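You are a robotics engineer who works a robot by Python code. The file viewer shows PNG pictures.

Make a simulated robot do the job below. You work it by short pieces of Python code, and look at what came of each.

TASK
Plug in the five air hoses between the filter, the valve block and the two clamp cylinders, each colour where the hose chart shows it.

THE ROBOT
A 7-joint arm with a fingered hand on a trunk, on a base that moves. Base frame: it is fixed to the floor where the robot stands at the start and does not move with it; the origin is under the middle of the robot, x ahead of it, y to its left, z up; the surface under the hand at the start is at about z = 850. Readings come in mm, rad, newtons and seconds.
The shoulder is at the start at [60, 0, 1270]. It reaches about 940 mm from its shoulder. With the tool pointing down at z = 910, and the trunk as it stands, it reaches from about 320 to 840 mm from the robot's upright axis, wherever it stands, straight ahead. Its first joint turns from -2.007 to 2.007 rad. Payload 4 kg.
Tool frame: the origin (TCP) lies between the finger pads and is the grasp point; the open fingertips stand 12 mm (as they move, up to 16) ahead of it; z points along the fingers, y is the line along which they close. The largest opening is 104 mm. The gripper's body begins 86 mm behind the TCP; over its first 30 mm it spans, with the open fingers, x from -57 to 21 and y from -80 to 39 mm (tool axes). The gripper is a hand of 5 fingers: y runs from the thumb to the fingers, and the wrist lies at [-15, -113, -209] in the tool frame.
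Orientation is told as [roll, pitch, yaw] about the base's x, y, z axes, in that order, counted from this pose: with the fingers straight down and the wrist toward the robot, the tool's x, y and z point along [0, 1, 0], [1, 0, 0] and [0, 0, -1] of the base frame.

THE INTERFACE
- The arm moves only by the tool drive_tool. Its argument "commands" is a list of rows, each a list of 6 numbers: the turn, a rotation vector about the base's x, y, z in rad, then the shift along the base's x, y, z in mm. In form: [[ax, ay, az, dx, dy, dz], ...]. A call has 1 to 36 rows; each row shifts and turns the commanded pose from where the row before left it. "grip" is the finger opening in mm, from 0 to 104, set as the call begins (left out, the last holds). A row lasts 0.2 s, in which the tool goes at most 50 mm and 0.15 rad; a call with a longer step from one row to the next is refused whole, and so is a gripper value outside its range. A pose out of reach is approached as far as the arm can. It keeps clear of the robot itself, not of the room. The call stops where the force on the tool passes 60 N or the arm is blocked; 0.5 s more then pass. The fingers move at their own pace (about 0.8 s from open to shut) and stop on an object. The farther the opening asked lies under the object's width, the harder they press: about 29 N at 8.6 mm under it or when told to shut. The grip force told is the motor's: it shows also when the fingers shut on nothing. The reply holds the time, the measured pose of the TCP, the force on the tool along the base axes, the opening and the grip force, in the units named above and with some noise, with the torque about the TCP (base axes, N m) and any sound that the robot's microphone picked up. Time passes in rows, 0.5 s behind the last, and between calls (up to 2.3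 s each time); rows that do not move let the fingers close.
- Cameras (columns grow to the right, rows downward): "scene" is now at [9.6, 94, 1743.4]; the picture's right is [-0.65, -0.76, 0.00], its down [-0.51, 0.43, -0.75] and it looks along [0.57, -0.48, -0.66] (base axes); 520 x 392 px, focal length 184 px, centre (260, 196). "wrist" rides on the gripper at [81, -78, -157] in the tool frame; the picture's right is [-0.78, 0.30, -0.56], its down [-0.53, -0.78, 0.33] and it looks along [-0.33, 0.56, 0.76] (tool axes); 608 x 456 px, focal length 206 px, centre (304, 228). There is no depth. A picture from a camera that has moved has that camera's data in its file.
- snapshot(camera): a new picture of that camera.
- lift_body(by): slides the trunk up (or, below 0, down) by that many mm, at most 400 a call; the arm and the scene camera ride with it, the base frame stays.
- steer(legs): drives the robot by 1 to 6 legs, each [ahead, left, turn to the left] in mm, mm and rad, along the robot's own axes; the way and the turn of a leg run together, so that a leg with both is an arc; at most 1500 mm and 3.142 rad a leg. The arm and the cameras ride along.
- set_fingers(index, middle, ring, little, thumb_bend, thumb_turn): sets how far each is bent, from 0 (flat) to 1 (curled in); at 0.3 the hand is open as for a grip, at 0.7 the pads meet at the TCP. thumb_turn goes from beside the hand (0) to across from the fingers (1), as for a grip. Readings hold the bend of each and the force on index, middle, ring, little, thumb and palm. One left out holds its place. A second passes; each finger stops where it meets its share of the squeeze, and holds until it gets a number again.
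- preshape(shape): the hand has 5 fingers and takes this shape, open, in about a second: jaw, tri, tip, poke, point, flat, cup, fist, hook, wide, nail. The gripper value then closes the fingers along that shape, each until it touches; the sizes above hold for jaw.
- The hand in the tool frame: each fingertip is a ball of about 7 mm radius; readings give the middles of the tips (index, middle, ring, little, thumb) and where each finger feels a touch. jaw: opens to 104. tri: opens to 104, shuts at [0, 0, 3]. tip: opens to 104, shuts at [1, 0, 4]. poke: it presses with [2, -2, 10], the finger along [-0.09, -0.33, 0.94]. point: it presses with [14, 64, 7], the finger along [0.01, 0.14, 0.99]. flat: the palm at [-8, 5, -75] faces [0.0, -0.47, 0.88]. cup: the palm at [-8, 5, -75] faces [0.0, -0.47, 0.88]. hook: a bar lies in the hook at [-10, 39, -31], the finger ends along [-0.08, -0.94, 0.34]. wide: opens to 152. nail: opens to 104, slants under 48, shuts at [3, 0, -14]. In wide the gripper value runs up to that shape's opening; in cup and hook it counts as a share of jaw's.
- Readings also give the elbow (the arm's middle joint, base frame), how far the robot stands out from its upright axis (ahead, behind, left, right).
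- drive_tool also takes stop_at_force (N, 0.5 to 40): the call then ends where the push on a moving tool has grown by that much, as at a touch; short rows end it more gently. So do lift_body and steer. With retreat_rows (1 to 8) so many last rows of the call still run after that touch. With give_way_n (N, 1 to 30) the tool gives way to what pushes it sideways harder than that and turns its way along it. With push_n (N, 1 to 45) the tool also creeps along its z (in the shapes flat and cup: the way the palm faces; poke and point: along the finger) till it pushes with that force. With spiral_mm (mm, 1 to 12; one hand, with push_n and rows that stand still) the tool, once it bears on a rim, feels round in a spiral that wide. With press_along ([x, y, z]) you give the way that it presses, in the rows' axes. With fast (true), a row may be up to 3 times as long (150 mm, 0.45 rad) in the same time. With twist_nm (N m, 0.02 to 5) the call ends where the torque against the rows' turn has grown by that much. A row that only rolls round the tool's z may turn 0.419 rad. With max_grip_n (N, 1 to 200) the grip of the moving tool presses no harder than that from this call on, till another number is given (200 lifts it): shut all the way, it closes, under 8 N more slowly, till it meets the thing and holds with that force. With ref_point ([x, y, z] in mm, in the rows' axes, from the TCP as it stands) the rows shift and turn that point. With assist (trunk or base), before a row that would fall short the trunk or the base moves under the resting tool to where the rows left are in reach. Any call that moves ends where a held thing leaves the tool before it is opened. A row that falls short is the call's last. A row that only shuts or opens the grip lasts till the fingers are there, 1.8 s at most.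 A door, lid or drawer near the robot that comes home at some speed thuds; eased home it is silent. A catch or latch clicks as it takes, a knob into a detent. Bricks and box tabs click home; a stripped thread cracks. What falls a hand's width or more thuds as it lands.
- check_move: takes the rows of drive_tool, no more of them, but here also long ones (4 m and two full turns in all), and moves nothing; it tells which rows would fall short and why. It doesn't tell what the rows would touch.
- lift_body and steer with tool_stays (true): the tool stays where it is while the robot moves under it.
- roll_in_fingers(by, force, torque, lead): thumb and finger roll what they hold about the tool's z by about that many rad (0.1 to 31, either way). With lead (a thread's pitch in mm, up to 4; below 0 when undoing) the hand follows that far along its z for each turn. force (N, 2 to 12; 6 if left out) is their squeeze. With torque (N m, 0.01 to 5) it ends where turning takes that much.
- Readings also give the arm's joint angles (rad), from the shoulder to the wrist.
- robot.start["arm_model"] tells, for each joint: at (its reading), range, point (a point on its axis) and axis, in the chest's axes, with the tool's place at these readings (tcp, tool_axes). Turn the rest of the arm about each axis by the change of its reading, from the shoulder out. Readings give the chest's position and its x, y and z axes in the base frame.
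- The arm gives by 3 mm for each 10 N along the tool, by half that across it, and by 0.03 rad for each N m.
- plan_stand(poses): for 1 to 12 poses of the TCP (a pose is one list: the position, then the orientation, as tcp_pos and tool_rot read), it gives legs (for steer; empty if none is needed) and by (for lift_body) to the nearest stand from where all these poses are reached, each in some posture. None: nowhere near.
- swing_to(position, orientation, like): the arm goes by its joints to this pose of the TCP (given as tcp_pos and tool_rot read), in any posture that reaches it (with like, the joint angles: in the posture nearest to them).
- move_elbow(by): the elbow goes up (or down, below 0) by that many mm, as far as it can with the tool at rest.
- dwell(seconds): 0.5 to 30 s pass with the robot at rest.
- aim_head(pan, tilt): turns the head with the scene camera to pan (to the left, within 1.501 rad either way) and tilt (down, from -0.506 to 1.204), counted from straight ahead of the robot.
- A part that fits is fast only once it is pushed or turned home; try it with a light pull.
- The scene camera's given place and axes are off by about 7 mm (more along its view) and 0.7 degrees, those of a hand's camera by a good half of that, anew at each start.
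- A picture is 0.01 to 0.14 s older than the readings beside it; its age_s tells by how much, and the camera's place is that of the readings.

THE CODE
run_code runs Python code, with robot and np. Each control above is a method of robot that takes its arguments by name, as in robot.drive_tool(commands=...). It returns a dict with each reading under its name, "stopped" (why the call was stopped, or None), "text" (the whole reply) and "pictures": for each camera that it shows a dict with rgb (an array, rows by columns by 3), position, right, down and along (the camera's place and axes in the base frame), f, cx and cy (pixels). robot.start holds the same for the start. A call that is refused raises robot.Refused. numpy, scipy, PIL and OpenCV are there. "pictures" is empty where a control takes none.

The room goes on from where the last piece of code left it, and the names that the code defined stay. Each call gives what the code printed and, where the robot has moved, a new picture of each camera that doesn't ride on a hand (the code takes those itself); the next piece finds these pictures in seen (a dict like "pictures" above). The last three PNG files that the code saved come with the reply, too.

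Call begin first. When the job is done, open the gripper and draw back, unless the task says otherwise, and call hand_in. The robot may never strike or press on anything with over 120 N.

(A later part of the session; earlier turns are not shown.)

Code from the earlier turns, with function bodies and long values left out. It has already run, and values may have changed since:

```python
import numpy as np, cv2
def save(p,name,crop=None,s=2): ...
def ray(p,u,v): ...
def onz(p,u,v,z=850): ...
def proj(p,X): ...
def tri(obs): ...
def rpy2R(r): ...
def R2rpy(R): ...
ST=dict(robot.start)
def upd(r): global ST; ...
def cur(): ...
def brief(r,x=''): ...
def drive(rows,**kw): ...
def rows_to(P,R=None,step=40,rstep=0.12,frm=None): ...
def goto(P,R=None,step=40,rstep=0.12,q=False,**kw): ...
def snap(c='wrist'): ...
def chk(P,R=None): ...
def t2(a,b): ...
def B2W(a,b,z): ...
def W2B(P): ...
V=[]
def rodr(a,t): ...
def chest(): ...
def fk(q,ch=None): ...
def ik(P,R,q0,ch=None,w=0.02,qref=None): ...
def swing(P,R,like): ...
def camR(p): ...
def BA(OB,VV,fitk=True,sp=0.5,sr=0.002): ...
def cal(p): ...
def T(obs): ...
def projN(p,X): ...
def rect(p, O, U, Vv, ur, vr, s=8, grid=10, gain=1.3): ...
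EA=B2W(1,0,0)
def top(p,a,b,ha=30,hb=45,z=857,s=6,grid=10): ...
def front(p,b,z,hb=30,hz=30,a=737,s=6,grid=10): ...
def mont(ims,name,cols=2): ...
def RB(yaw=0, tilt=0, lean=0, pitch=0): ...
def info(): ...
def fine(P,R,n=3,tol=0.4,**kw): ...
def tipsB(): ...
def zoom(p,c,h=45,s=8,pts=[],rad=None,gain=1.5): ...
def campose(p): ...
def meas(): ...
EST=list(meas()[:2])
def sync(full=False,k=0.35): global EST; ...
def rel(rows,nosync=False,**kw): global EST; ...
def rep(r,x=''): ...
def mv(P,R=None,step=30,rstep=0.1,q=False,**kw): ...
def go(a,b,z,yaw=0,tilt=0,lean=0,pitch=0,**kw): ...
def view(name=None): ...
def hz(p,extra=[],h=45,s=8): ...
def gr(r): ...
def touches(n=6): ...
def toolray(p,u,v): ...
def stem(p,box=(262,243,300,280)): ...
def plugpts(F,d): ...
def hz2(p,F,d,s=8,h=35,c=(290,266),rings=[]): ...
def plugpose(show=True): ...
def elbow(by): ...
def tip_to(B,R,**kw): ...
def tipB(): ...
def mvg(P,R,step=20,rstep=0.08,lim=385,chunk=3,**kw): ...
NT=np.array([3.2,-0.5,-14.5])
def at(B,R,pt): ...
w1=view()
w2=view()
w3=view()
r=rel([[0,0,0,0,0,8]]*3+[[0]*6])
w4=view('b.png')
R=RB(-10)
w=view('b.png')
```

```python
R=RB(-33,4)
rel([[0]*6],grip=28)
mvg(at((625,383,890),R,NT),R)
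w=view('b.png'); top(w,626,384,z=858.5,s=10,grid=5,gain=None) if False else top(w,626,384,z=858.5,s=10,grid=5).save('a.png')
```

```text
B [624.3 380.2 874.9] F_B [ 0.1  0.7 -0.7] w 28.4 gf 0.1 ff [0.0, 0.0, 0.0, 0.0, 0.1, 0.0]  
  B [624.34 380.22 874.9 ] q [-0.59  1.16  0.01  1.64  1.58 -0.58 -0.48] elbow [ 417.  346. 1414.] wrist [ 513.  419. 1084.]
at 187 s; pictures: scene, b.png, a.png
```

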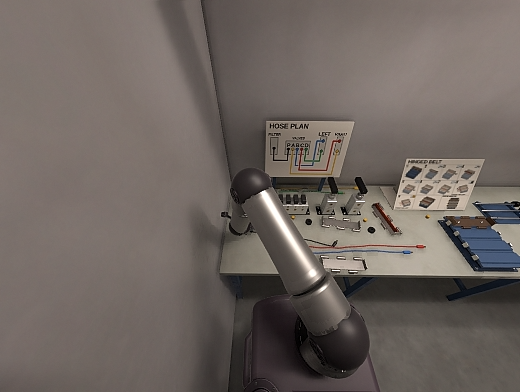

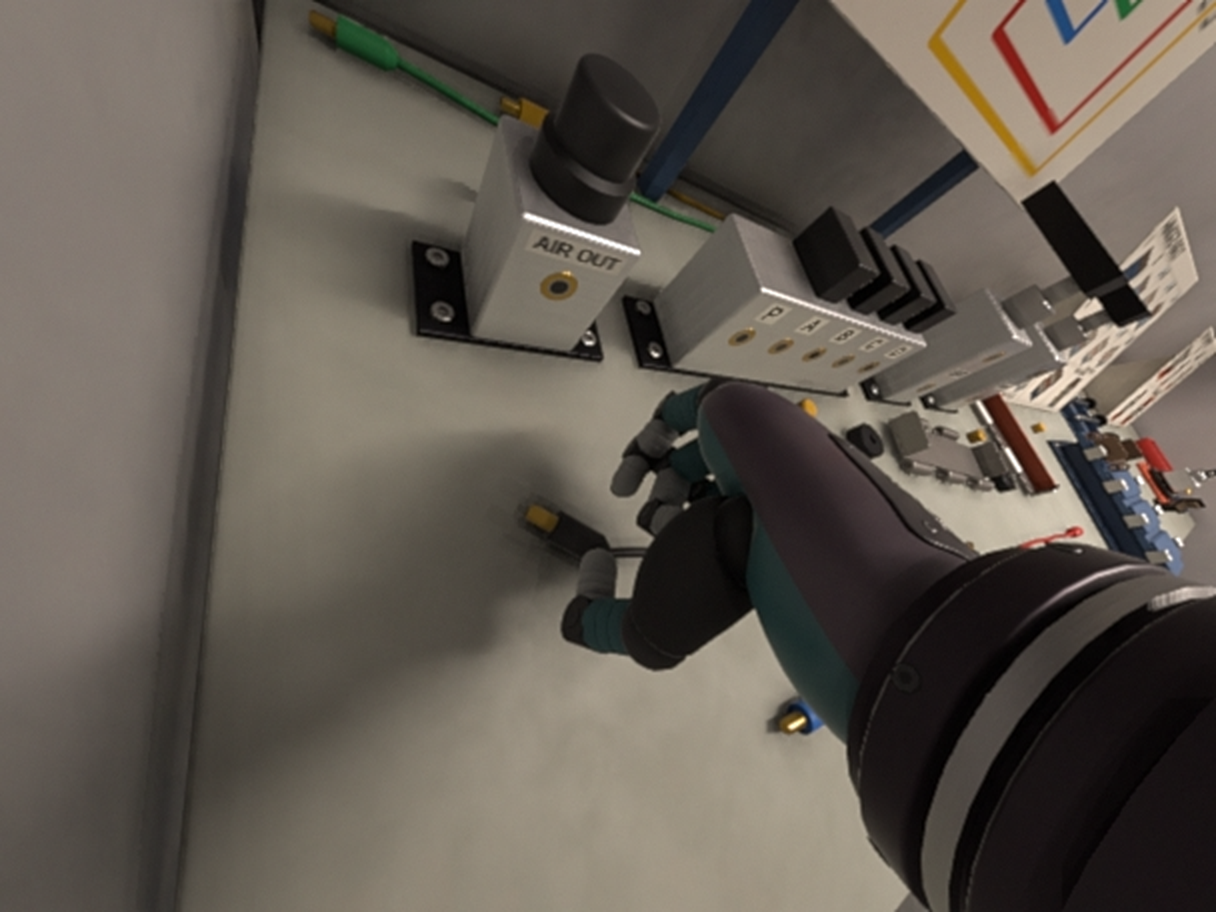

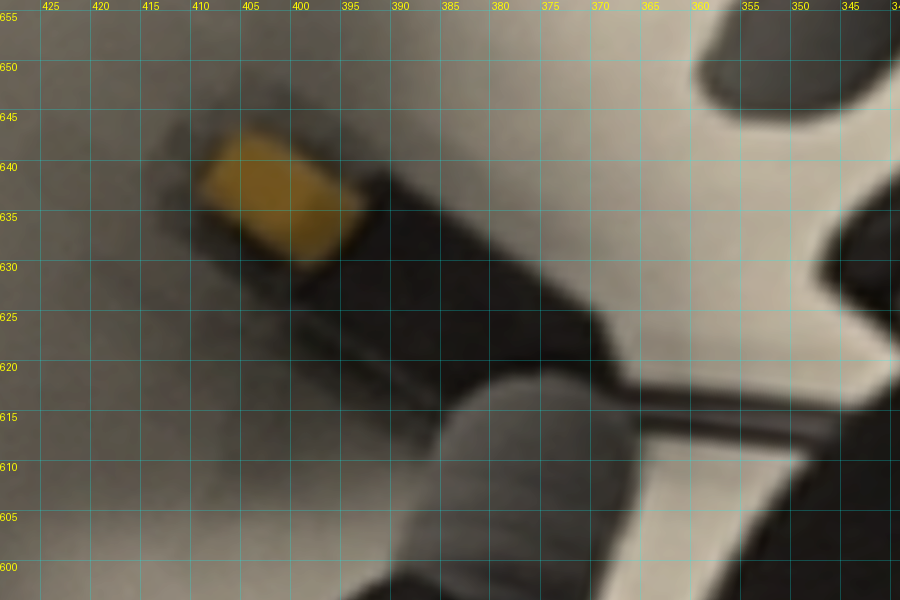

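```python
R=RB(-33,2)
mv(at((623.8,382.1,866),R,NT),R,step=8)
r=rel([[0,0,0,0,0,-1]]*12,stop_at_force=3); rep(r); print(tipsB()[[0,4]])
ims=[hz(view(),s=5)]
r=rel([[0]*6]*6,grip=0,max_grip_n=5,push_n=3); rep(r); gr(r); ims.append(hz(view(),s=5))
r=rel([[0,0,0,0,0,6]]*2+[[0]*6]); rep(r); gr(r); ims.append(hz(view(),s=5))
for f in (10,16):
    r=rel([[0]*6]*3,grip=0,max_grip_n=f); gr(r)
    for i in range(2): gr(upd(robot.dwell(seconds=2.5)))
    ims.append(hz(view(),s=5))
mont(ims,'a.png',3)
```

```text
B [623.4 379.9 850.9] F_B [ 0.2 -0.4 -0.2] w 28.4 gf 0.0 ff [0.1, 0.0, 0.1, 0.0, 0.0, 0.0]  
 B [624.1 379.4 842.9] F_B [0.6 0.9 2.1] w 28.1 gf 0.1 ff [1.5, 0.0, 0.0, 0.0, 0.4, 0.1] STOP: stopped in row 12: the force on the tool changed by as much as was asked; the commanded pose now lies on the row's line, as far along as the tool got 
[[642.27 369.06 857.24]
 [606.57 393.58 858.02]]
 B [624.2 379.  843.6] F_B [0.6 0.2 3. ] w 11.0 gf 4.7 ff [8.6, 0.0, 0.1, 0.0, 6.9, 0.1]  
193.4 w 11.0 gf 4.7 ff [8.6, 0.0, 6.9] tips [[3.2, 12.0, -14.2], [-8.2, -3.2, -53.9], [2.6, -13.8, -15.2]] touch [[3.5, 9.3, -12.3], None, None, None, [3.0, -9.0, -15.4]]
 B [624.  380.2 854. ] F_B [-0.9 -1.4  0.5] w 10.4 gf 4.9 ff [5.9, 0.1, 0.1, 0.1, 5.7, 0.0]  
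195.0 w 10.4 gf 4.9 ff [5.9, 0.1, 5.7] tips [[2.8, 12.4, -13.2], [-8.3, -1.7, -56.3], [1.9, -14.3, -15.2]] touch [[3.2, 6.7, -14.3], None, None, None, [2.9, -8.7, -15.0]]
196.1 w 9.1 gf 10.1 ff [9.2, 0.0, 9.3] tips [[3.6, 11.4, -12.5], [-8.3, -2.6, -58.2], [3.2, -13.4, -14.8]] touch [[3.9, 7.1, -14.0], None, None, None, [2.8, -9.0, -14.4]]
198.6 w 9.0 gf 10.4 ff [9.3, 0.0, 9.3] tips [[3.6, 11.4, -12.5], [-8.3, -2.6, -58.2], [3.2, -13.4, -14.8]] touch [[4.2, 6.0, -13.5], None, None, None, [2.7, -8.8, -15.3]]
201.1 w 9.1 gf 9.7 ff [9.6, 0.0, 9.7] tips [[2.8, 11.3, -15.0], [-8.3, -2.6, -58.2], [4.2, -14.2, -15.1]] touch [[2.7, 6.6, -14.1], None, None, None, [3.6, -8.4, -14.8]]
202.2 w 8.7 gf 15.7 ff [15.3, 0.0, 15.2] tips [[3.1, 10.7, -14.1], [-8.3, -2.6, -58.2], [4.6, -14.1, -14.8]] touch [[3.4, 5.7, -14.2], None, None, None, [4.4, -8.5, -15.6]]
204.7 w 8.6 gf 15.7 ff [15.7, 0.0, 16.0] tips [[3.1, 10.7, -14.1], [-8.3, -2.6, -58.2], [3.3, -14.4, -15.2]] touch [[3.1, 6.0, -14.4], None, None, None, [3.1, -8.7, -15.4]]
207.2 w 8.6 gf 16.1 ff [16.0, 0.1, 15.8] tips [[3.1, 10.7, -14.1], [-8.3, -2.6, -58.2], [3.3, -14.4, -15.2]] touch [[3.0, 6.4, -13.5], None, None, None, [2.7, -9.3, -14.7]]
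at 208 s; pictures: scene, a.png
```

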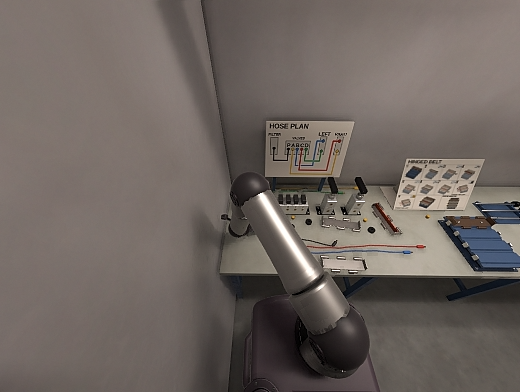

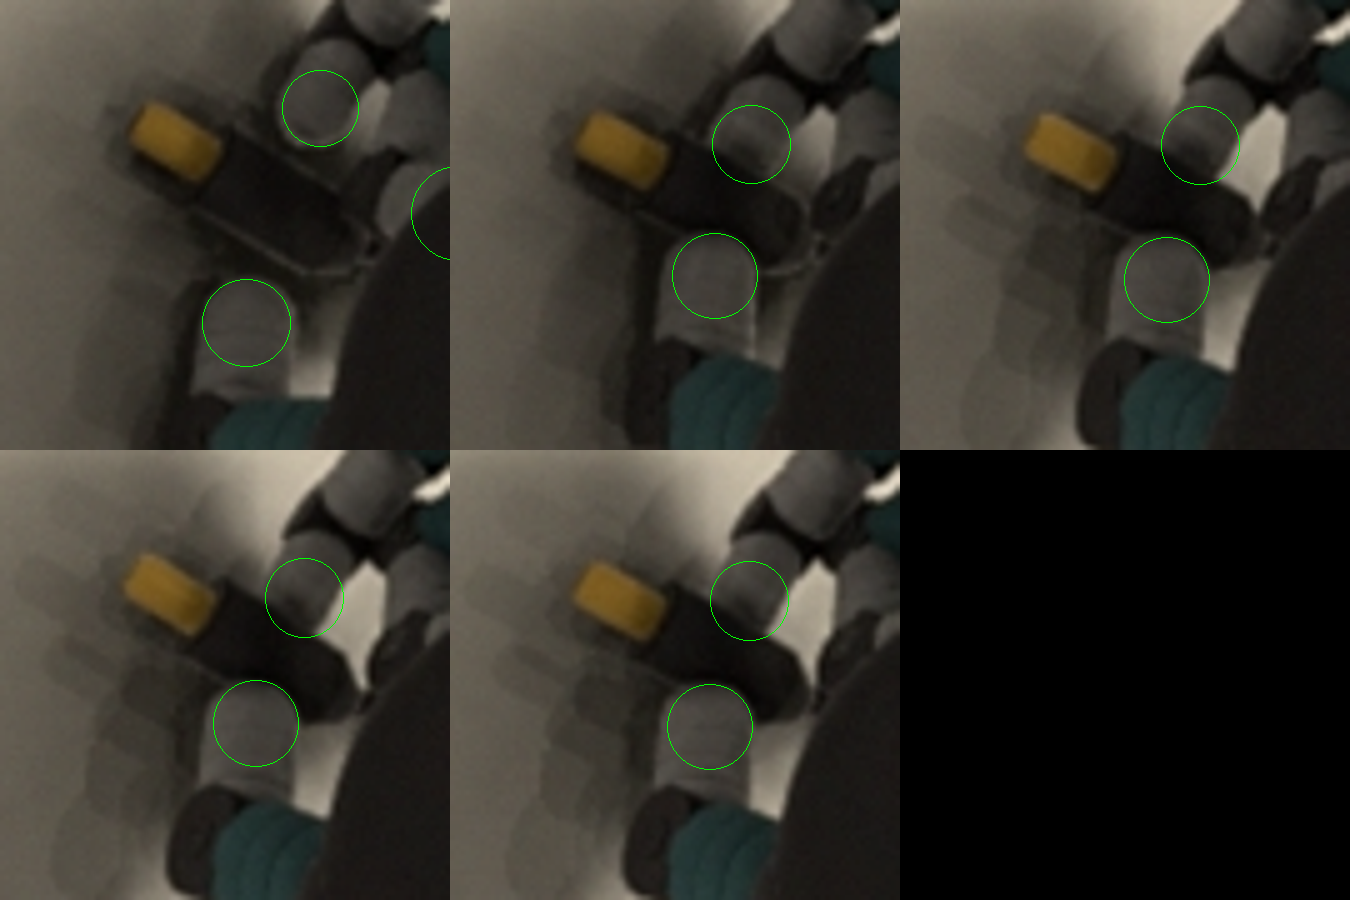

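```python
def touches(n=5):
    A=[]
    for i in range(n):
        r=drive([[0]*6]); t=r.get('touch')
        if t and all(t[k] is not None for k in (0,4)): A.append([t[0],t[4]])
    return np.mean(A,0) if A else None
BOX=(262,238,305,280)
wa=V[-1]; print('stem before',stem(wa,BOX))
R=RB(-60,2,-20); mvg(at((640,385,900),R,NT),R,step=12); gr(ST)
R=RB(-90,2,-30); mvg(at((670,392,903),R,NT),R,step=12); gr(ST)
wb=view('b.png'); print('stem after',stem(wb,BOX))
mont([zoom(wa,(295,262),30,9,gain=2),zoom(wb,(295,262),30,9,gain=2)],'a.png')
```

```text
stem before (array([283.31, 249.84]), np.float64(171.125))
 B [635.3 386.8 885.6] F_B [-0.6 -0.6 -0.1] w 8.6 gf 16.0 ff [15.9, 0.0, 0.0, 0.0, 15.8, 0.0]  
  B [635.31 386.83 885.6 ] q [-0.25  1.18  0.35  1.43  2.14 -0.75 -0.88] elbow [ 463.  247. 1404.] wrist [ 600.  407. 1122.]
211.4 w 8.6 gf 16.0 ff [15.9, 0.0, 15.8] tips [[3.1, 10.7, -14.1], [-8.3, -2.6, -58.2], [3.3, -14.4, -15.2]] touch [[2.6, 5.8, -13.6], None, None, None, [3.3, -8.8, -15.4]]
 B [665.7 397.4 890. ] F_B [ 0.1 -0.6 -0.4] w 8.6 gf 15.8 ff [15.9, 0.0, 0.0, 0.1, 15.8, 0.1]  
  B [665.68 397.43 890.  ] q [-0.17  1.23  0.41  1.29  2.39 -0.81 -0.65] elbow [ 476.  227. 1391.] wrist [ 642.  393. 1128.]
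214.9 w 8.6 gf 15.8 ff [15.9, 0.0, 15.8] tips [[3.1, 10.7, -14.1], [-8.3, -2.6, -58.2], [3.3, -14.4, -15.2]] touch [[3.6, 5.6, -13.7], None, None, None, [3.6, -10.1, -14.3]]
stem after (array([283.35, 250.55]), np.float64(147.3125))
at 215 s; pictures: scene, b.png, a.png
```

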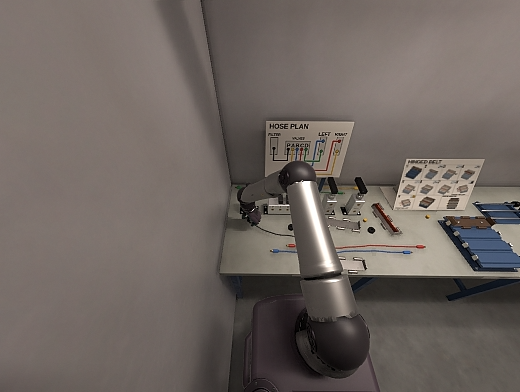

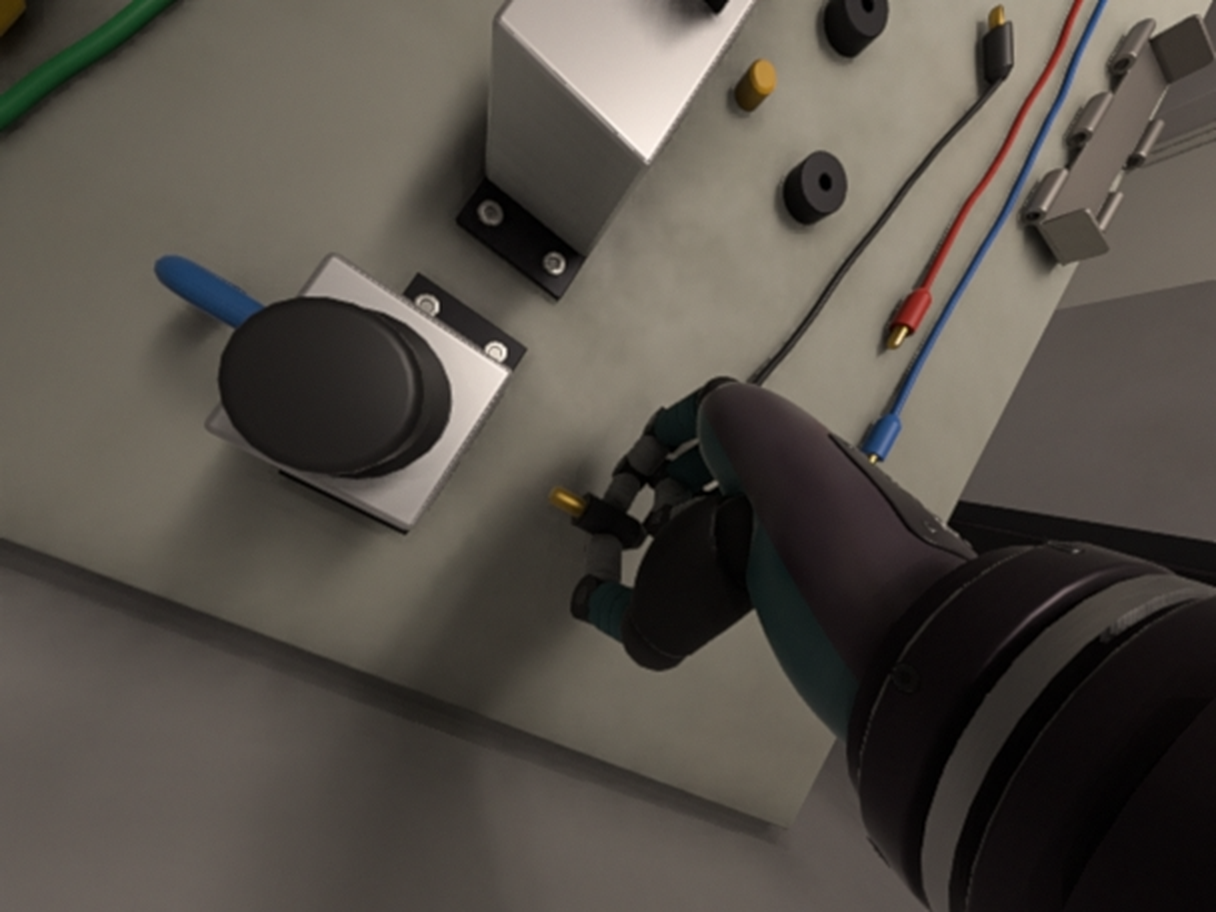

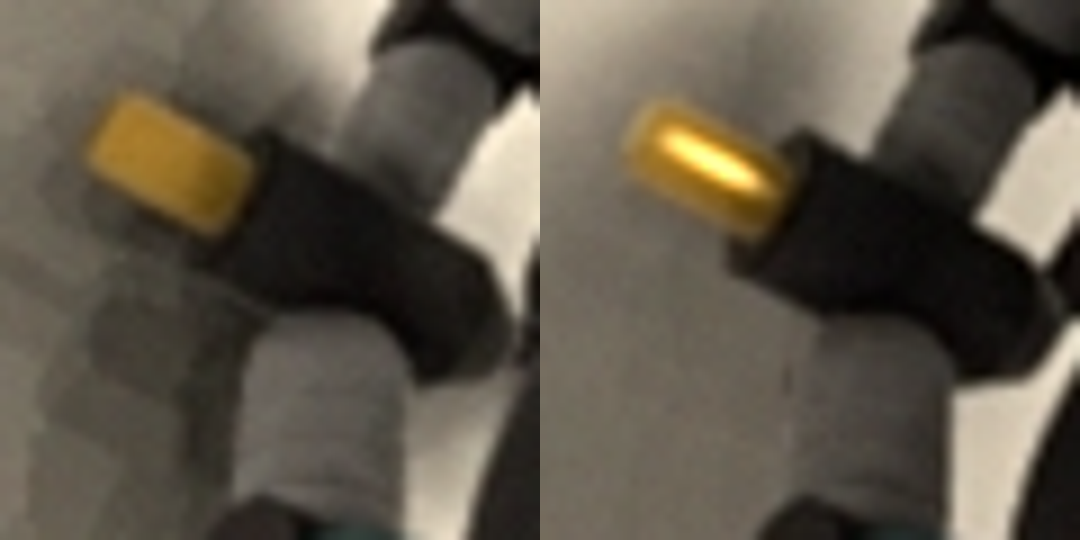

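```python
def plugpose(tilt=2,p=None):
    t=touches(); p=view(); c,area=stem(p,BOX); o,d=toolray(p,*c); mid=t.mean(0)
    z=mid[2]+23*np.sin(np.radians(tilt)); X=o+d*(z-o[2])/d[2]
    ax=(X-mid)/np.linalg.norm(X-mid)
    print('touch',t.round(1).tolist(),'stem px',c,'X',X,'dist',np.linalg.norm(X-mid),'ax',ax)
    return mid,X,ax,p
mid,X,ax,p=plugpose()
tipT=X+7*ax
Rins=RB(-90,2,-30)
tip_to([722,394.4,902.5],Rins,step=10); info()
tip_to([730,394.4,902.5],Rins,step=4,stop_at_force=3); print(tipB())
w=view(); hz2(w,tipT-14*ax,ax,c=(295,258)).save('a.png')
r=rel([[0,0,0,*(EA*1.0)]]*16,stop_at_force=3); rep(r); print(tipB()); gr(r)
w=view(); hz2(w,tipT-14*ax,ax,c=(295,258)).save('b.png')
```

```text
touch [[3.2, 6.0, -14.2], [2.1, -9.4, -15.1]] stem px [283.58 251.45] X [ 25.75  -3.77 -13.84] dist 23.238639155499044 ax [ 1.   -0.09  0.03]
 B [689.5 398.1 886.8] F_B [-0.  -0.3  0.5] w 8.5 gf 15.6 ff [16.3, 0.0, 0.1, 0.1, 16.2, 0.0]  
  B [689.46 398.06 886.8 ] q [-0.16  1.29  0.44  1.18  2.4  -0.87 -0.71] elbow [ 480.  225. 1369.] wrist [ 667.  394. 1126.]
 B [698.1 399.2 888.3] F_B [0.6 0.2 0. ] w 8.5 gf 16.1 ff [16.4, 0.0, 0.0, 0.0, 16.1, 0.0]  
[730.17 394.62 902.66]
 B [704.5 398.3 886.5] F_B [-1.3 -0.6 -0.7] w 8.6 gf 15.7 ff [15.8, 0.0, 0.0, 0.0, 15.8, 0.0] STOP: stopped in row 9: the force on the tool changed by as much as was asked; the commanded pose now lies on the row's line, as far along as the tool got 
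[736.52 394.5  901.77]
222.1 w 8.6 gf 15.7 ff [15.8, 0.0, 15.8] tips [[3.1, 10.7, -14.1], [-8.3, -2.6, -58.2], [2.4, -13.9, -15.4]] touch [[3.5, 5.8, -14.1], None, None, None, [3.2, -8.5, -14.7]]
at 222 s; pictures: scene, a.png, b.png
```

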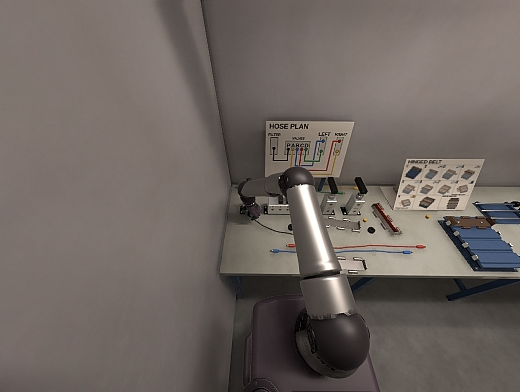

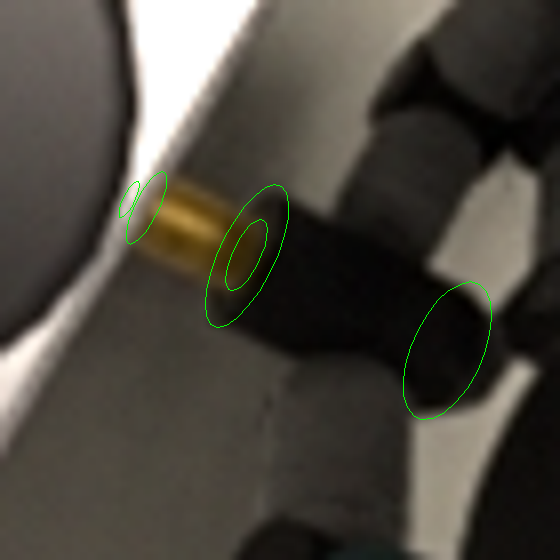

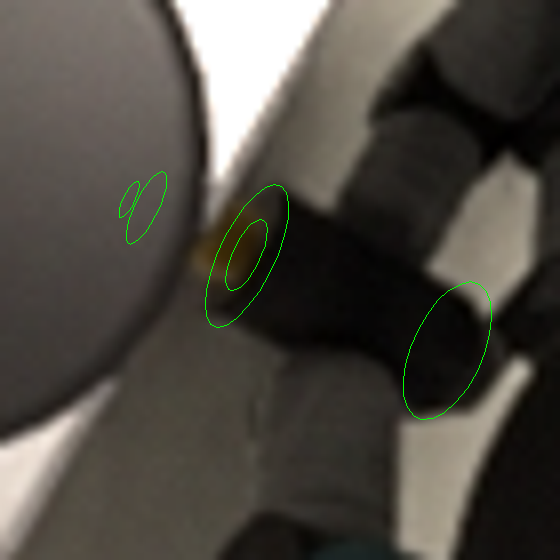

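```python
import time
t0=time.time()
r=rel([[0]*6]*3,push_n=5,spiral_mm=4,press_along=[float(v) for v in EA]); print(r['text'][:700]); rep(r); print(tipB()); gr(r); print(time.time()-t0)
w=view('b.png'); hz2(w,tipT-14*ax,ax,c=(295,258)).save('a.png')
```

```text
t: 230.3
tcp_pos: [775.9, 243.7, 890.2]
tool_rot: [0.044, 0.517, -1.772]
force: [-2.0, 1.6, 1.0]
mean force: [-3.3, 0.63, -0.01]
ft_torque: [-0.04, 0.0, 0.01]
width: 8.6
grip_force: 15.7
shape: nail
bend: [0.74, 1.0, 1.0, 1.0, 0.5, 1.0]
finger forces: [16.3, 0.0, 0.0, 0.0, 17.0, 0.1]
fingertips: [[3.1, 10.7, -14.1], [-8.3, -2.6, -58.2], [-24.9, -3.7, -65.5], [-36.5, -6.4, -69.9], [1.3, -13.7, -15.2]]
touch: [[3.5, 5.8, -13.7], -, -, -, [2.0, -9.4, -14.8]]
joint angles: [-0.157, 1.319, 0.457, 1.1, 2.381, -0.909, -0.744]
elbow: [518.2, 116.6, 1359.7]
joints allow a turn about the tool's z of: [1.396, -0.698]
the tool went since the first touch: [4.8, -0.9, 2.5]
trunk travel left (down, up): [-
 B [708.9 398.7 890.2] F_B [-2.3  1.2  1. ] w 8.6 gf 15.7 ff [16.3, 0.0, 0.0, 0.0, 17.0, 0.1] STOP: stopped in row 3: it sank and bears again, or is held from two sides; the commanded pose is now the measured one 
[740.76 395.38 905.43]
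230.3 w 8.6 gf 15.7 ff [16.3, 0.0, 17.0] tips [[3.1, 10.7, -14.1], [-8.3, -2.6, -58.2], [1.3, -13.7, -15.2]] touch [[3.5, 5.8, -13.7], None, None, None, [2.0, -9.4, -14.8]]
9.370451211929321
at 231 s; pictures: scene, b.png, a.png
```

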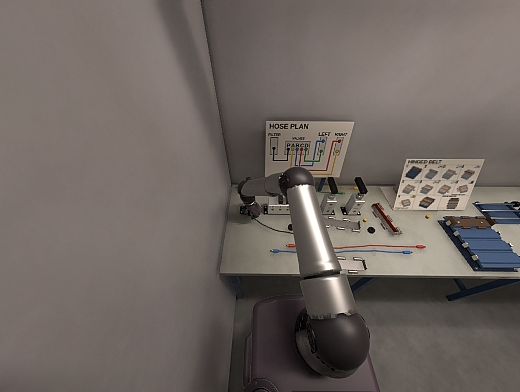

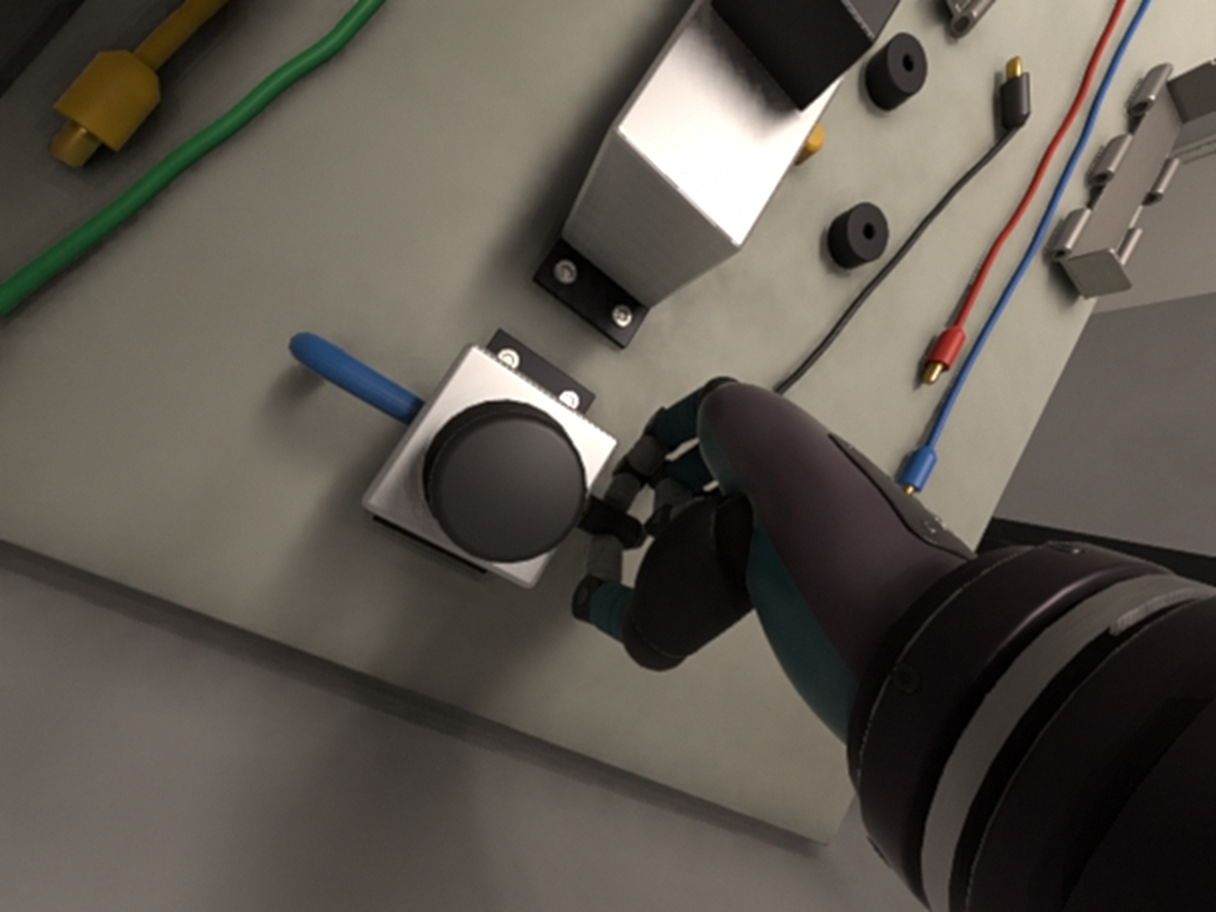

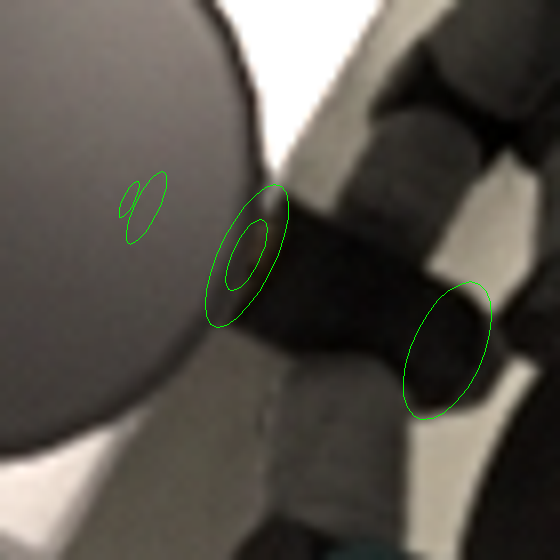

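```python
def mf(r): return W2B(r.get('mean force',r['force']))
def snd(r): return [l for l in r['text'].split('\n') if any(w in l.lower() for w in('sound','click','thud','heard','micro'))]
for i in range(12):
    r=rel([[0,0,0,*(EA*1.0)]]+[[0]*6]*3,nosync=True)
    print(i,tipB().round(1),'tcp',W2B(r['tcp_pos']).round(1),'F',mf(r).round(1),'T',W2B(r['ft_torque']),'w',r['width'],r['finger forces'],r.get('touch'),snd(r),r['stopped'])
    if mf(r)[0]<-13 or r['stopped'] or snd(r): break
w=view(); hz2(w,tipT-14*ax,ax,c=(295,258)).save('a.png')
```

```text
0 [741.8 395.4 905.4] tcp [709.1 398.8 890.1] F [-4.3  0.   0.6] T [ 0.   -0.07 -0.04] w 8.6 [16.3, 0.0, 0.0, 0.1, 17.0, 0.0] [[2.9, 5.8, -13.4], None, None, None, [1.7, -8.9, -14.9]] [] None
1 [742.8 395.4 905.4] tcp [710.5 399.2 889.1] F [-6.1 -0.3  0.6] T [-0.01 -0.13 -0.08] w 8.6 [16.3, 0.0, 0.0, 0.0, 17.2, 0.0] [[3.5, 6.1, -14.4], None, None, None, [1.6, -8.5, -14.9]] [] None
2 [743.8 395.4 905.4] tcp [710.3 399.5 889.1] F [-6.9  0.5  0.8] T [-0.   -0.12 -0.02] w 8.6 [16.0, 0.0, 0.0, 0.0, 17.1, 0.1] [[3.1, 5.7, -14.3], None, None, None, [2.8, -8.2, -15.1]] [] None
3 [744.8 395.4 905.4] tcp [710.8 399.6 888.7] F [-6.4  0.3  0.4] T [ 0.01 -0.06  0.  ] w 8.6 [15.7, 0.1, 0.0, 0.1, 17.3, 0.1] [[3.3, 6.6, -13.8], None, None, None, [2.8, -9.2, -15.1]] [] None
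4 [745.8 395.4 905.4] tcp [711.2 399.7 888.7] F [-6.9  1.5  0.9] T [-0.03 -0.1  -0.05] w 8.6 [15.6, 0.1, 0.1, 0.1, 17.4, 0.0] [[3.4, 6.5, -14.0], None, None, None, [3.1, -8.6, -15.3]] [] None
5 [746.8 395.4 905.4] tcp [711.3 399.6 888.6] F [-8.3  1.2  1. ] T [-0.04 -0.11 -0.07] w 8.6 [15.6, 0.0, 0.1, 0.1, 17.7, 0.1] [[3.3, 6.1, -14.0], None, None, None, [2.9, -9.7, -14.5]] [] None
6 [747.8 395.4 905.4] tcp [711.5 399.7 889. ] F [-10.4   0.    1. ] T [ 0.01 -0.11 -0.05] w 8.6 [15.9, 0.1, 0.0, 0.1, 17.2, 0.0] [[2.4, 5.9, -13.5], None, None, None, [2.2, -8.3, -15.4]] [] None
7 [748.8 395.4 905.4] tcp [711.8 399.7 888.7] F [-12.3   0.6   2.1] T [ 0.01 -0.15 -0.11] w 8.6 [15.8, 0.0, 0.0, 0.0, 17.8, 0.0] [[3.9, 6.0, -14.6], None, None, None, [2.6, -8.7, -15.4]] [] None
8 [749.8 395.4 905.4] tcp [713.4 399.8 888. ] F [-13.8   0.4   2.3] T [-0.07 -0.2  -0.09] w 8.6 [15.6, 0.0, 0.1, 0.0, 18.1, 0.0] [[3.4, 6.1, -13.8], None, None, None, [2.1, -9.4, -14.6]] [] None
at 239 s; pictures: scene, a.png
```

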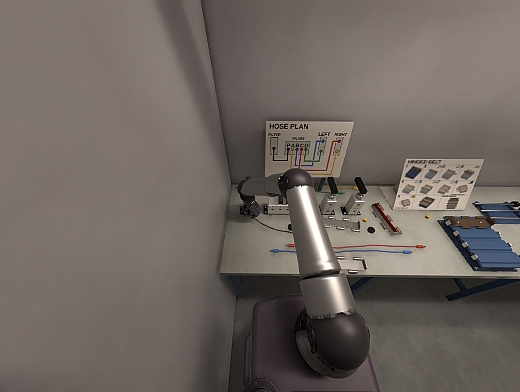

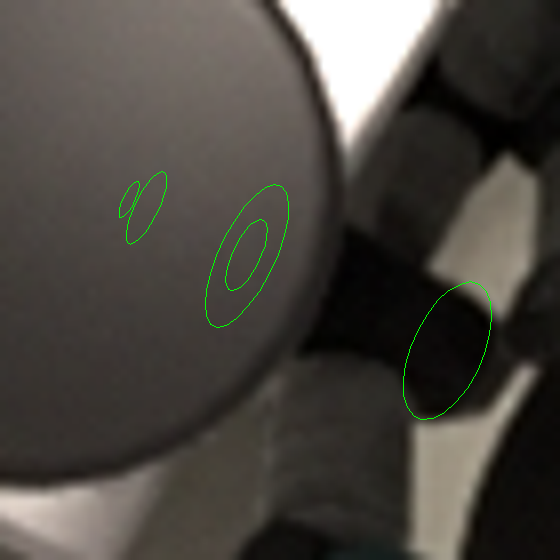

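```python
r=rel([[0]*6]*3,grip=0,max_grip_n=22,nosync=True); gr(r)
for i in range(12):
    r=rel([[0,0,0,*(EA*1.0)]]+[[0]*6]*3,nosync=True)
    print(i,tipB().round(1),'tcp',W2B(r['tcp_pos']).round(1),'F',mf(r).round(1),'T',W2B(r['ft_torque']),'w',r['width'],r['finger forces'],r.get('touch'),snd(r),r['stopped'])
    if mf(r)[0]<-24 or r['stopped'] or snd(r): break
w=snap(); zoom(w,(295,258),35,8).save('a.png')
```

```text
240.1 w 8.6 gf 21.7 ff [19.9, 0.0, 22.4] tips [[3.1, 10.7, -14.1], [-8.3, -2.6, -58.2], [2.5, -13.5, -15.1]] touch [[3.6, 6.0, -14.1], None, None, None, [1.7, -9.0, -15.6]]
0 [746.2 396.6 904.3] tcp [713.5 400.  888. ] F [-14.7   0.4   1.1] T [-0.04 -0.21 -0.11] w 8.6 [20.2, 0.0, 0.0, 0.0, 21.8, 0.0] [[2.6, 6.2, -14.9], None, None, None, [2.1, -8.2, -14.7]] [] None
1 [747.2 396.6 904.3] tcp [713.8 400.1 887.7] F [-16.3  -0.1   2.9] T [-0.03 -0.24 -0.1 ] w 8.7 [20.3, 0.0, 0.0, 0.0, 22.8, 0.0] [[3.3, 6.1, -14.1], None, None, None, [2.0, -9.0, -14.9]] [] None
2 [748.2 396.6 904.3] tcp [714.6 399.8 888.4] F [-17.7   0.3   2. ] T [-0.02 -0.21 -0.19] w 8.6 [21.2, 0.0, 0.1, 0.1, 23.6, 0.0] [[3.5, 6.8, -13.3], None, None, None, [1.6, -8.7, -14.8]] [] None
3 [749.2 396.6 904.3] tcp [715.2 400.1 888.7] F [-17.9   0.4   3.2] T [-0.01 -0.24 -0.2 ] w 8.7 [21.4, 0.0, 0.0, 0.0, 24.8, 0.1] [[3.0, 7.5, -14.6], None, None, None, [0.4, -9.0, -15.2]] [] None
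4 [750.2 396.6 904.3] tcp [715.6 400.3 888.4] F [-19.    1.3   2.4] T [-0.01 -0.25 -0.22] w 8.6 [20.8, 0.1, 0.0, 0.1, 25.0, 0.0] [[3.3, 7.0, -14.1], None, None, None, [0.5, -8.5, -15.4]] [] None
5 [751.2 396.6 904.3] tcp [715.6 400.3 888.4] F [-19.2   1.9   2.6] T [ 0.03 -0.27 -0.19] w 8.6 [20.7, 0.0, 0.0, 0.1, 25.0, 0.0] [[3.5, 7.2, -14.3], None, None, None, [0.5, -9.3, -15.7]] [] None
6 [752.2 396.6 904.3] tcp [716.3 401.1 887.3] F [-20.4   0.7   1.8] T [ 0.02 -0.3  -0.21] w 8.4 [20.4, 0.0, 0.1, 0.0, 24.6, 0.0] [[2.4, 7.8, -14.7], None, None, None, [-1.2, -8.6, -15.9]] [] None
7 [753.2 396.6 904.3] tcp [716.8 401.2 887.1] F [-21.   1.   2.] T [ 0.03 -0.26 -0.23] w 8.4 [20.2, 0.0, 0.0, 0.1, 25.1, 0.1] [[3.3, 6.9, -14.5], None, None, None, [-1.1, -7.8, -16.0]] [] None
8 [754.2 396.6 904.3] tcp [718.6 401.  888.1] F [-21.8   1.5   3. ] T [ 0.02 -0.29 -0.26] w 8.4 [20.0, 0.1, 0.0, 0.0, 25.2, 0.0] [[3.5, 6.7, -14.7], None, None, None, [-0.3, -8.2, -15.3]] [] None
9 [755.2 396.6 904.3] tcp [717.6 401.6 886.7] F [-22.9   1.3   0.8] T [ 0.01 -0.32 -0.22] w 8.3 [20.0, 0.0, 0.0, 0.1, 24.2, 0.0] [[3.1, 7.2, -15.1], None, None, None, [-1.5, -8.5, -15.5]] [] None
10 [756.2 396.6 904.3] tcp [718.1 401.8 886.7] F [-23.4   1.2   1. ] T [-0.02 -0.35 -0.24] w 8.2 [20.0, 0.2, 0.1, 0.0, 24.1, 0.0] [[2.2, 7.3, -15.2], None, None, None, [-2.6, -8.1, -16.3]] [] None
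11 [757.2 396.6 904.3] tcp [720.2 402.4 888. ] F [-25.    1.9   1.7] T [-0.01 -0.32 -0.26] w 8.2 [19.5, 0.1, 0.0, 0.0, 24.4, 0.0] [[2.8, 7.5, -15.0], None, None, None, [-2.4, -8.0, -16.6]] [] None
at 251 s; pictures: scene, a.png
```

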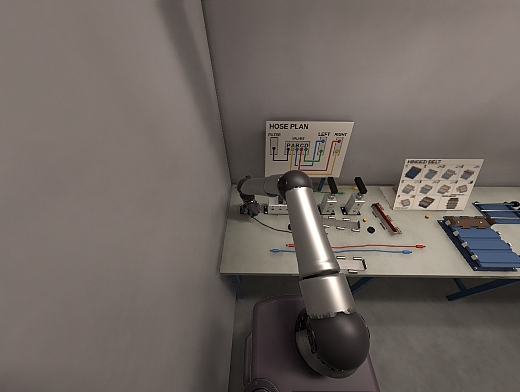

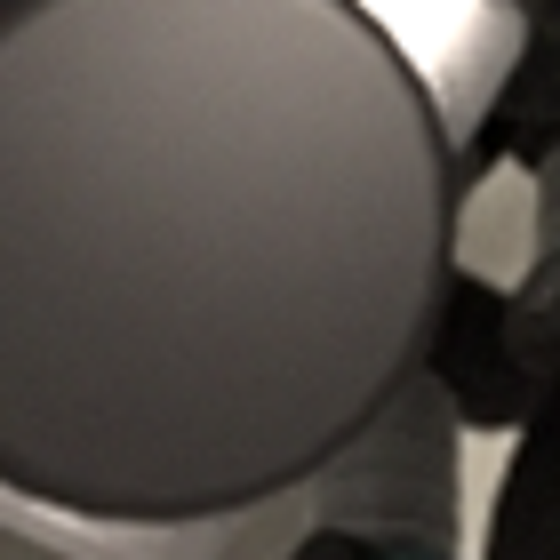

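```python
for i in range(14):
    r=rel([[0,0,0,*(-EA*1.5)]]+[[0]*6]*3,nosync=True)
    print(i,tipB().round(1),'tcp',W2B(r['tcp_pos']).round(1),'F',mf(r).round(1),'T',W2B(r['ft_torque']),'w',r['width'],r['finger forces'],r.get('touch'),snd(r),r['stopped'])
    if mf(r)[0]>4 or r['stopped'] or snd(r): break
w=snap(); zoom(w,(295,258),35,8).save('a.png')
```

```text
0 [755.7 396.6 904.3] tcp [720.  402.4 888.1] F [-21.3   1.3   0.2] T [-0.03 -0.25 -0.21] w 8.1 [20.3, 0.1, 0.0, 0.1, 23.8, 0.0] [[2.6, 7.0, -14.2], None, None, None, [-2.8, -8.8, -16.0]] [] None
1 [754.2 396.6 904.3] tcp [719.8 402.2 888.3] F [-19.1   3.    0.2] T [-0.01 -0.25 -0.22] w 8.0 [20.2, 0.0, 0.0, 0.1, 24.6, 0.0] [[3.3, 7.0, -13.9], None, None, None, [-2.6, -7.8, -16.3]] [] None
2 [752.7 396.6 904.3] tcp [719.5 401.5 888.3] F [-16.7   2.7   1.5] T [-0.06 -0.23 -0.16] w 8.0 [20.2, 0.1, 0.0, 0.0, 24.7, 0.0] [[3.7, 7.5, -15.2], None, None, None, [-2.6, -7.6, -15.9]] [] None
3 [751.2 396.6 904.3] tcp [719.1 401.4 888.6] F [-14.9   3.5   0.1] T [ 0.01 -0.18 -0.15] w 8.0 [20.6, 0.0, 0.0, 0.0, 25.0, 0.1] [[2.8, 6.7, -14.2], None, None, None, [-2.0, -7.7, -16.6]] [] None
4 [749.7 396.6 904.3] tcp [719.1 401.5 887.5] F [-11.2   4.2   1.2] T [-0.06 -0.15 -0.14] w 8.0 [20.7, 0.0, 0.0, 0.0, 25.7, 0.0] [[2.8, 6.9, -14.8], None, None, None, [-1.2, -8.3, -16.5]] [] None
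5 [748.2 396.6 904.3] tcp [718.4 400.6 887.8] F [-8.2  4.7 -0.8] T [ 0.02 -0.07 -0.06] w 7.4 [20.8, 0.0, 0.0, 0.0, 24.1, 0.0] [[2.8, 7.2, -14.2], None, None, None, [-2.1, -8.6, -15.4]] [] None
6 [746.7 396.6 904.3] tcp [718.2 400.5 887.9] F [-6.1  3.9 -0.6] T [-0.03 -0.06 -0.06] w 7.4 [21.2, 0.1, 0.0, 0.0, 23.6, 0.0] [[2.5, 7.3, -14.0], None, None, None, [-1.0, -8.5, -15.6]] [] None
7 [745.2 396.6 904.3] tcp [718.4 400.6 888.8] F [-3.7  4.1 -0.5] T [-0.03 -0.03 -0.03] w 7.4 [21.1, 0.1, 0.0, 0.0, 24.1, 0.0] [[2.6, 7.4, -14.7], None, None, None, [-1.0, -7.3, -15.4]] [] None
8 [743.7 396.6 904.3] tcp [717.9 400.4 889.2] F [-1.2  3.9 -1.2] T [-0.01  0.03 -0.01] w 7.4 [21.7, 0.0, 0.0, 0.0, 23.2, 0.0] [[2.9, 8.1, -14.0], None, None, None, [-0.8, -8.5, -16.7]] [] None
9 [742.2 396.6 904.3] tcp [716.6 401.2 889.4] F [ 1.8  3.2 -1.8] T [-0.03  0.08  0.04] w 7.6 [21.8, 0.0, 0.1, 0.1, 23.9, 0.1] [[3.5, 7.6, -13.7], None, None, None, [-1.3, -8.0, -16.0]] [] None
10 [740.7 396.6 904.3] tcp [716.2 400.8 889.8] F [ 4.9  3.8 -1.7] T [-0.04  0.17  0.06] w 7.6 [22.1, 0.1, 0.0, 0.1, 23.6, 0.0] [[2.8, 7.0, -13.5], None, None, None, [-0.1, -8.5, -16.2]] [] None
at 261 s; pictures: scene, a.png
```

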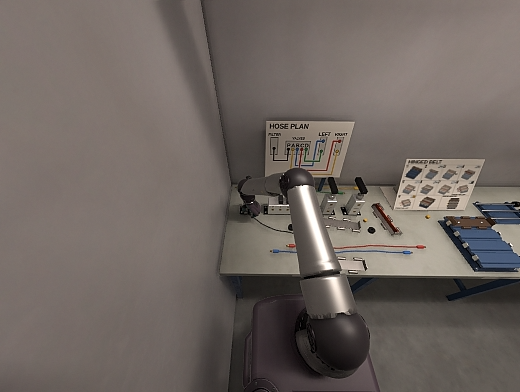

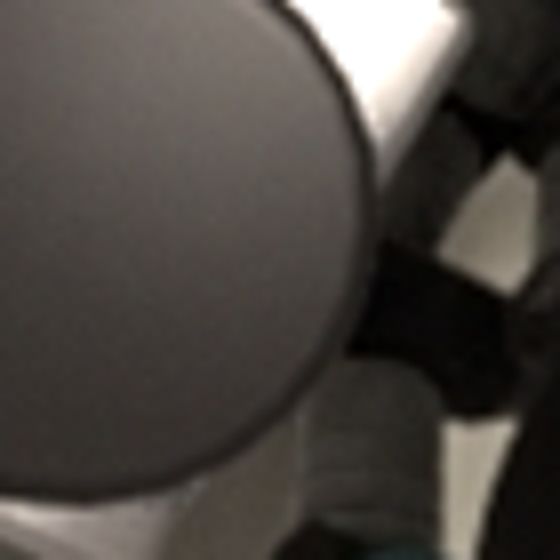

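```python
r=rel([[0,0,0,*(EA*2.3)]]+[[0]*6]*3,nosync=True); print(mf(r))
r=rel([[0]*6]*4,grip=26,nosync=True); rep(r); sync(True); print(W2B(EST[0]))
R=EST[1]; mv(EST[0]-R[:,2]*35-EA*10,R,step=8)
R=RB(-60,25,-25); mvg(B2W(650,385,930),R); w1=view('a.png')
R=RB(-10,0,0); mvg(B2W(640,330,930),R); w2=view('b.png')
```

```text
[ 3.31  4.54 -1.7 ]
 B [718.  399.5 891.2] F_B [0.3 0.9 0.4] w 26.5 gf 0.1 ff [0.1, 0.4, 0.1, 0.0, 0.1, 0.0]  
[717.76 399.79 890.36]
 B [705.7 381.  919.5] F_B [ 0.5 -0.2 -0.7] w 26.5 gf 0.1 ff [0.0, 0.0, 0.0, 0.0, 0.0, 0.1]  
 B [648.8 385.1 929.8] F_B [ 0.1  0.1 -0.1] w 26.5 gf 0.1 ff [0.1, 0.0, 0.0, 0.0, 0.1, 0.1]  
  B [648.76 385.07 929.8 ] q [-0.43  0.99  0.01  1.72  1.8  -0.23 -0.13] elbow [ 418.  289. 1461.] wrist [ 548.  357. 1143.]
 B [638.4 331.  930.3] F_B [-0.5 -0.2 -0.4] w 26.5 gf 0.1 ff [0.0, 0.0, 0.0, 0.1, 0.0, 0.0]  
  B [638.41 330.97 930.3 ] q [-0.52  0.98 -0.12  1.82  1.   -0.32 -0.4 ] elbow [ 402.  311. 1467.] wrist [ 526.  335. 1140.]
at 277 s; pictures: scene, a.png, b.png
```

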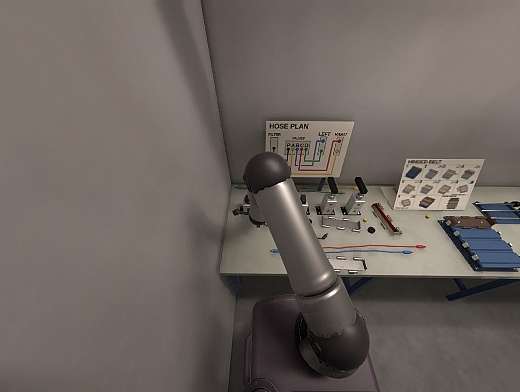

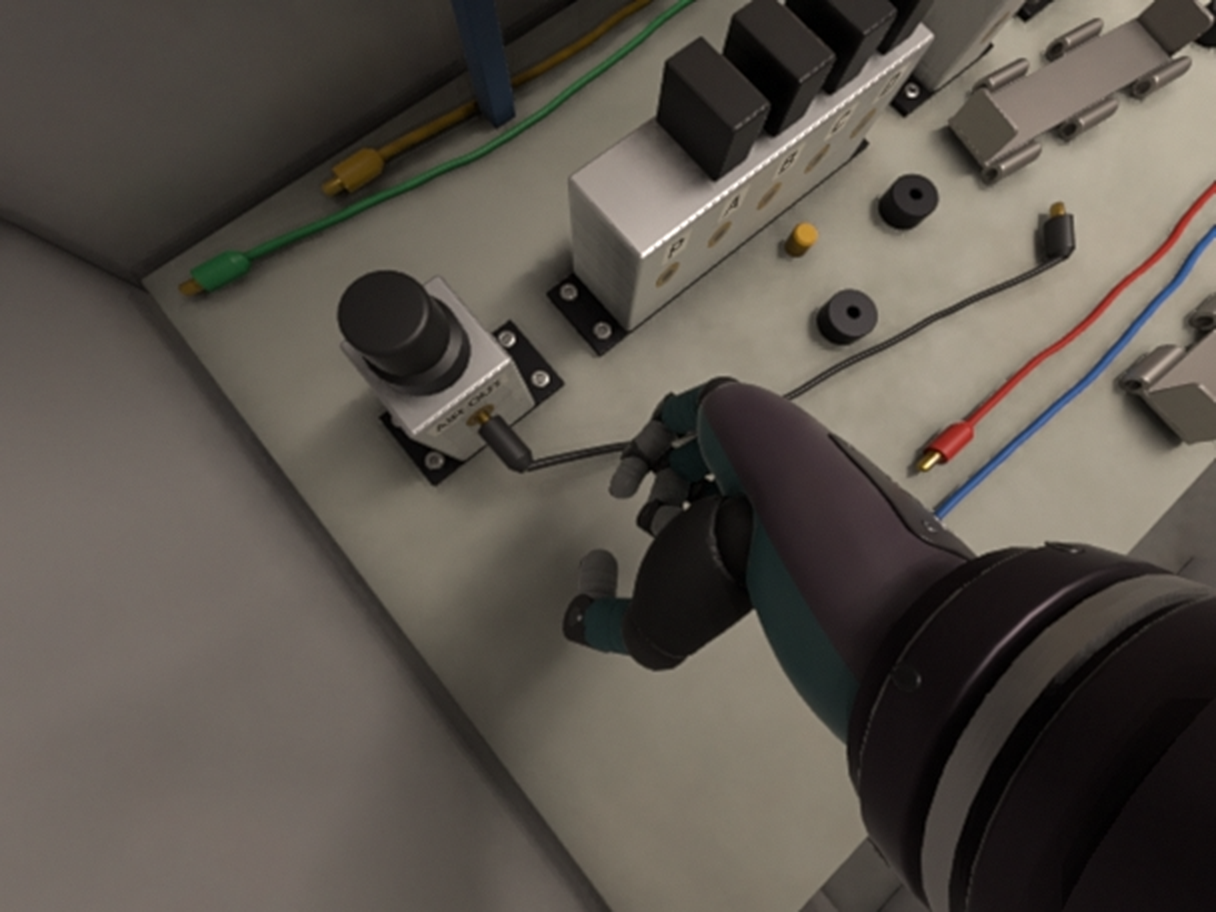

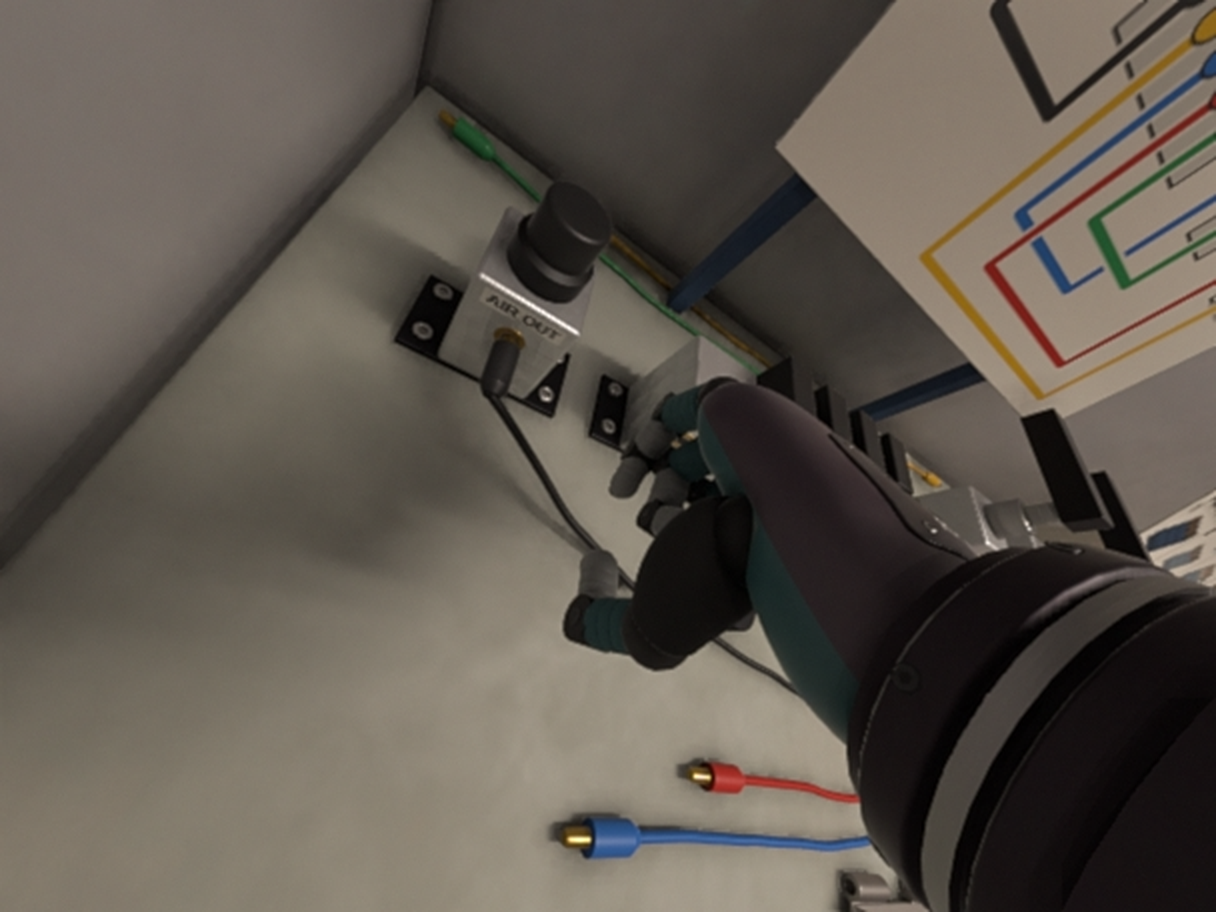

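```python
mont([top(w1,720,394,30,25,z=903,s=12,grid=5),top(w2,720,394,30,25,z=903,s=12,grid=5)],'a.png')
zoom(w1,(250,218),28,14,gain=1.6).save('b.png')
print(T([(w1,(527,466)),(w2,(492,396))]))
```

```text
(array([700.39, 392.54, 900.37]), np.float64(0.7))
at 277 s; pictures: a.png, b.png
```

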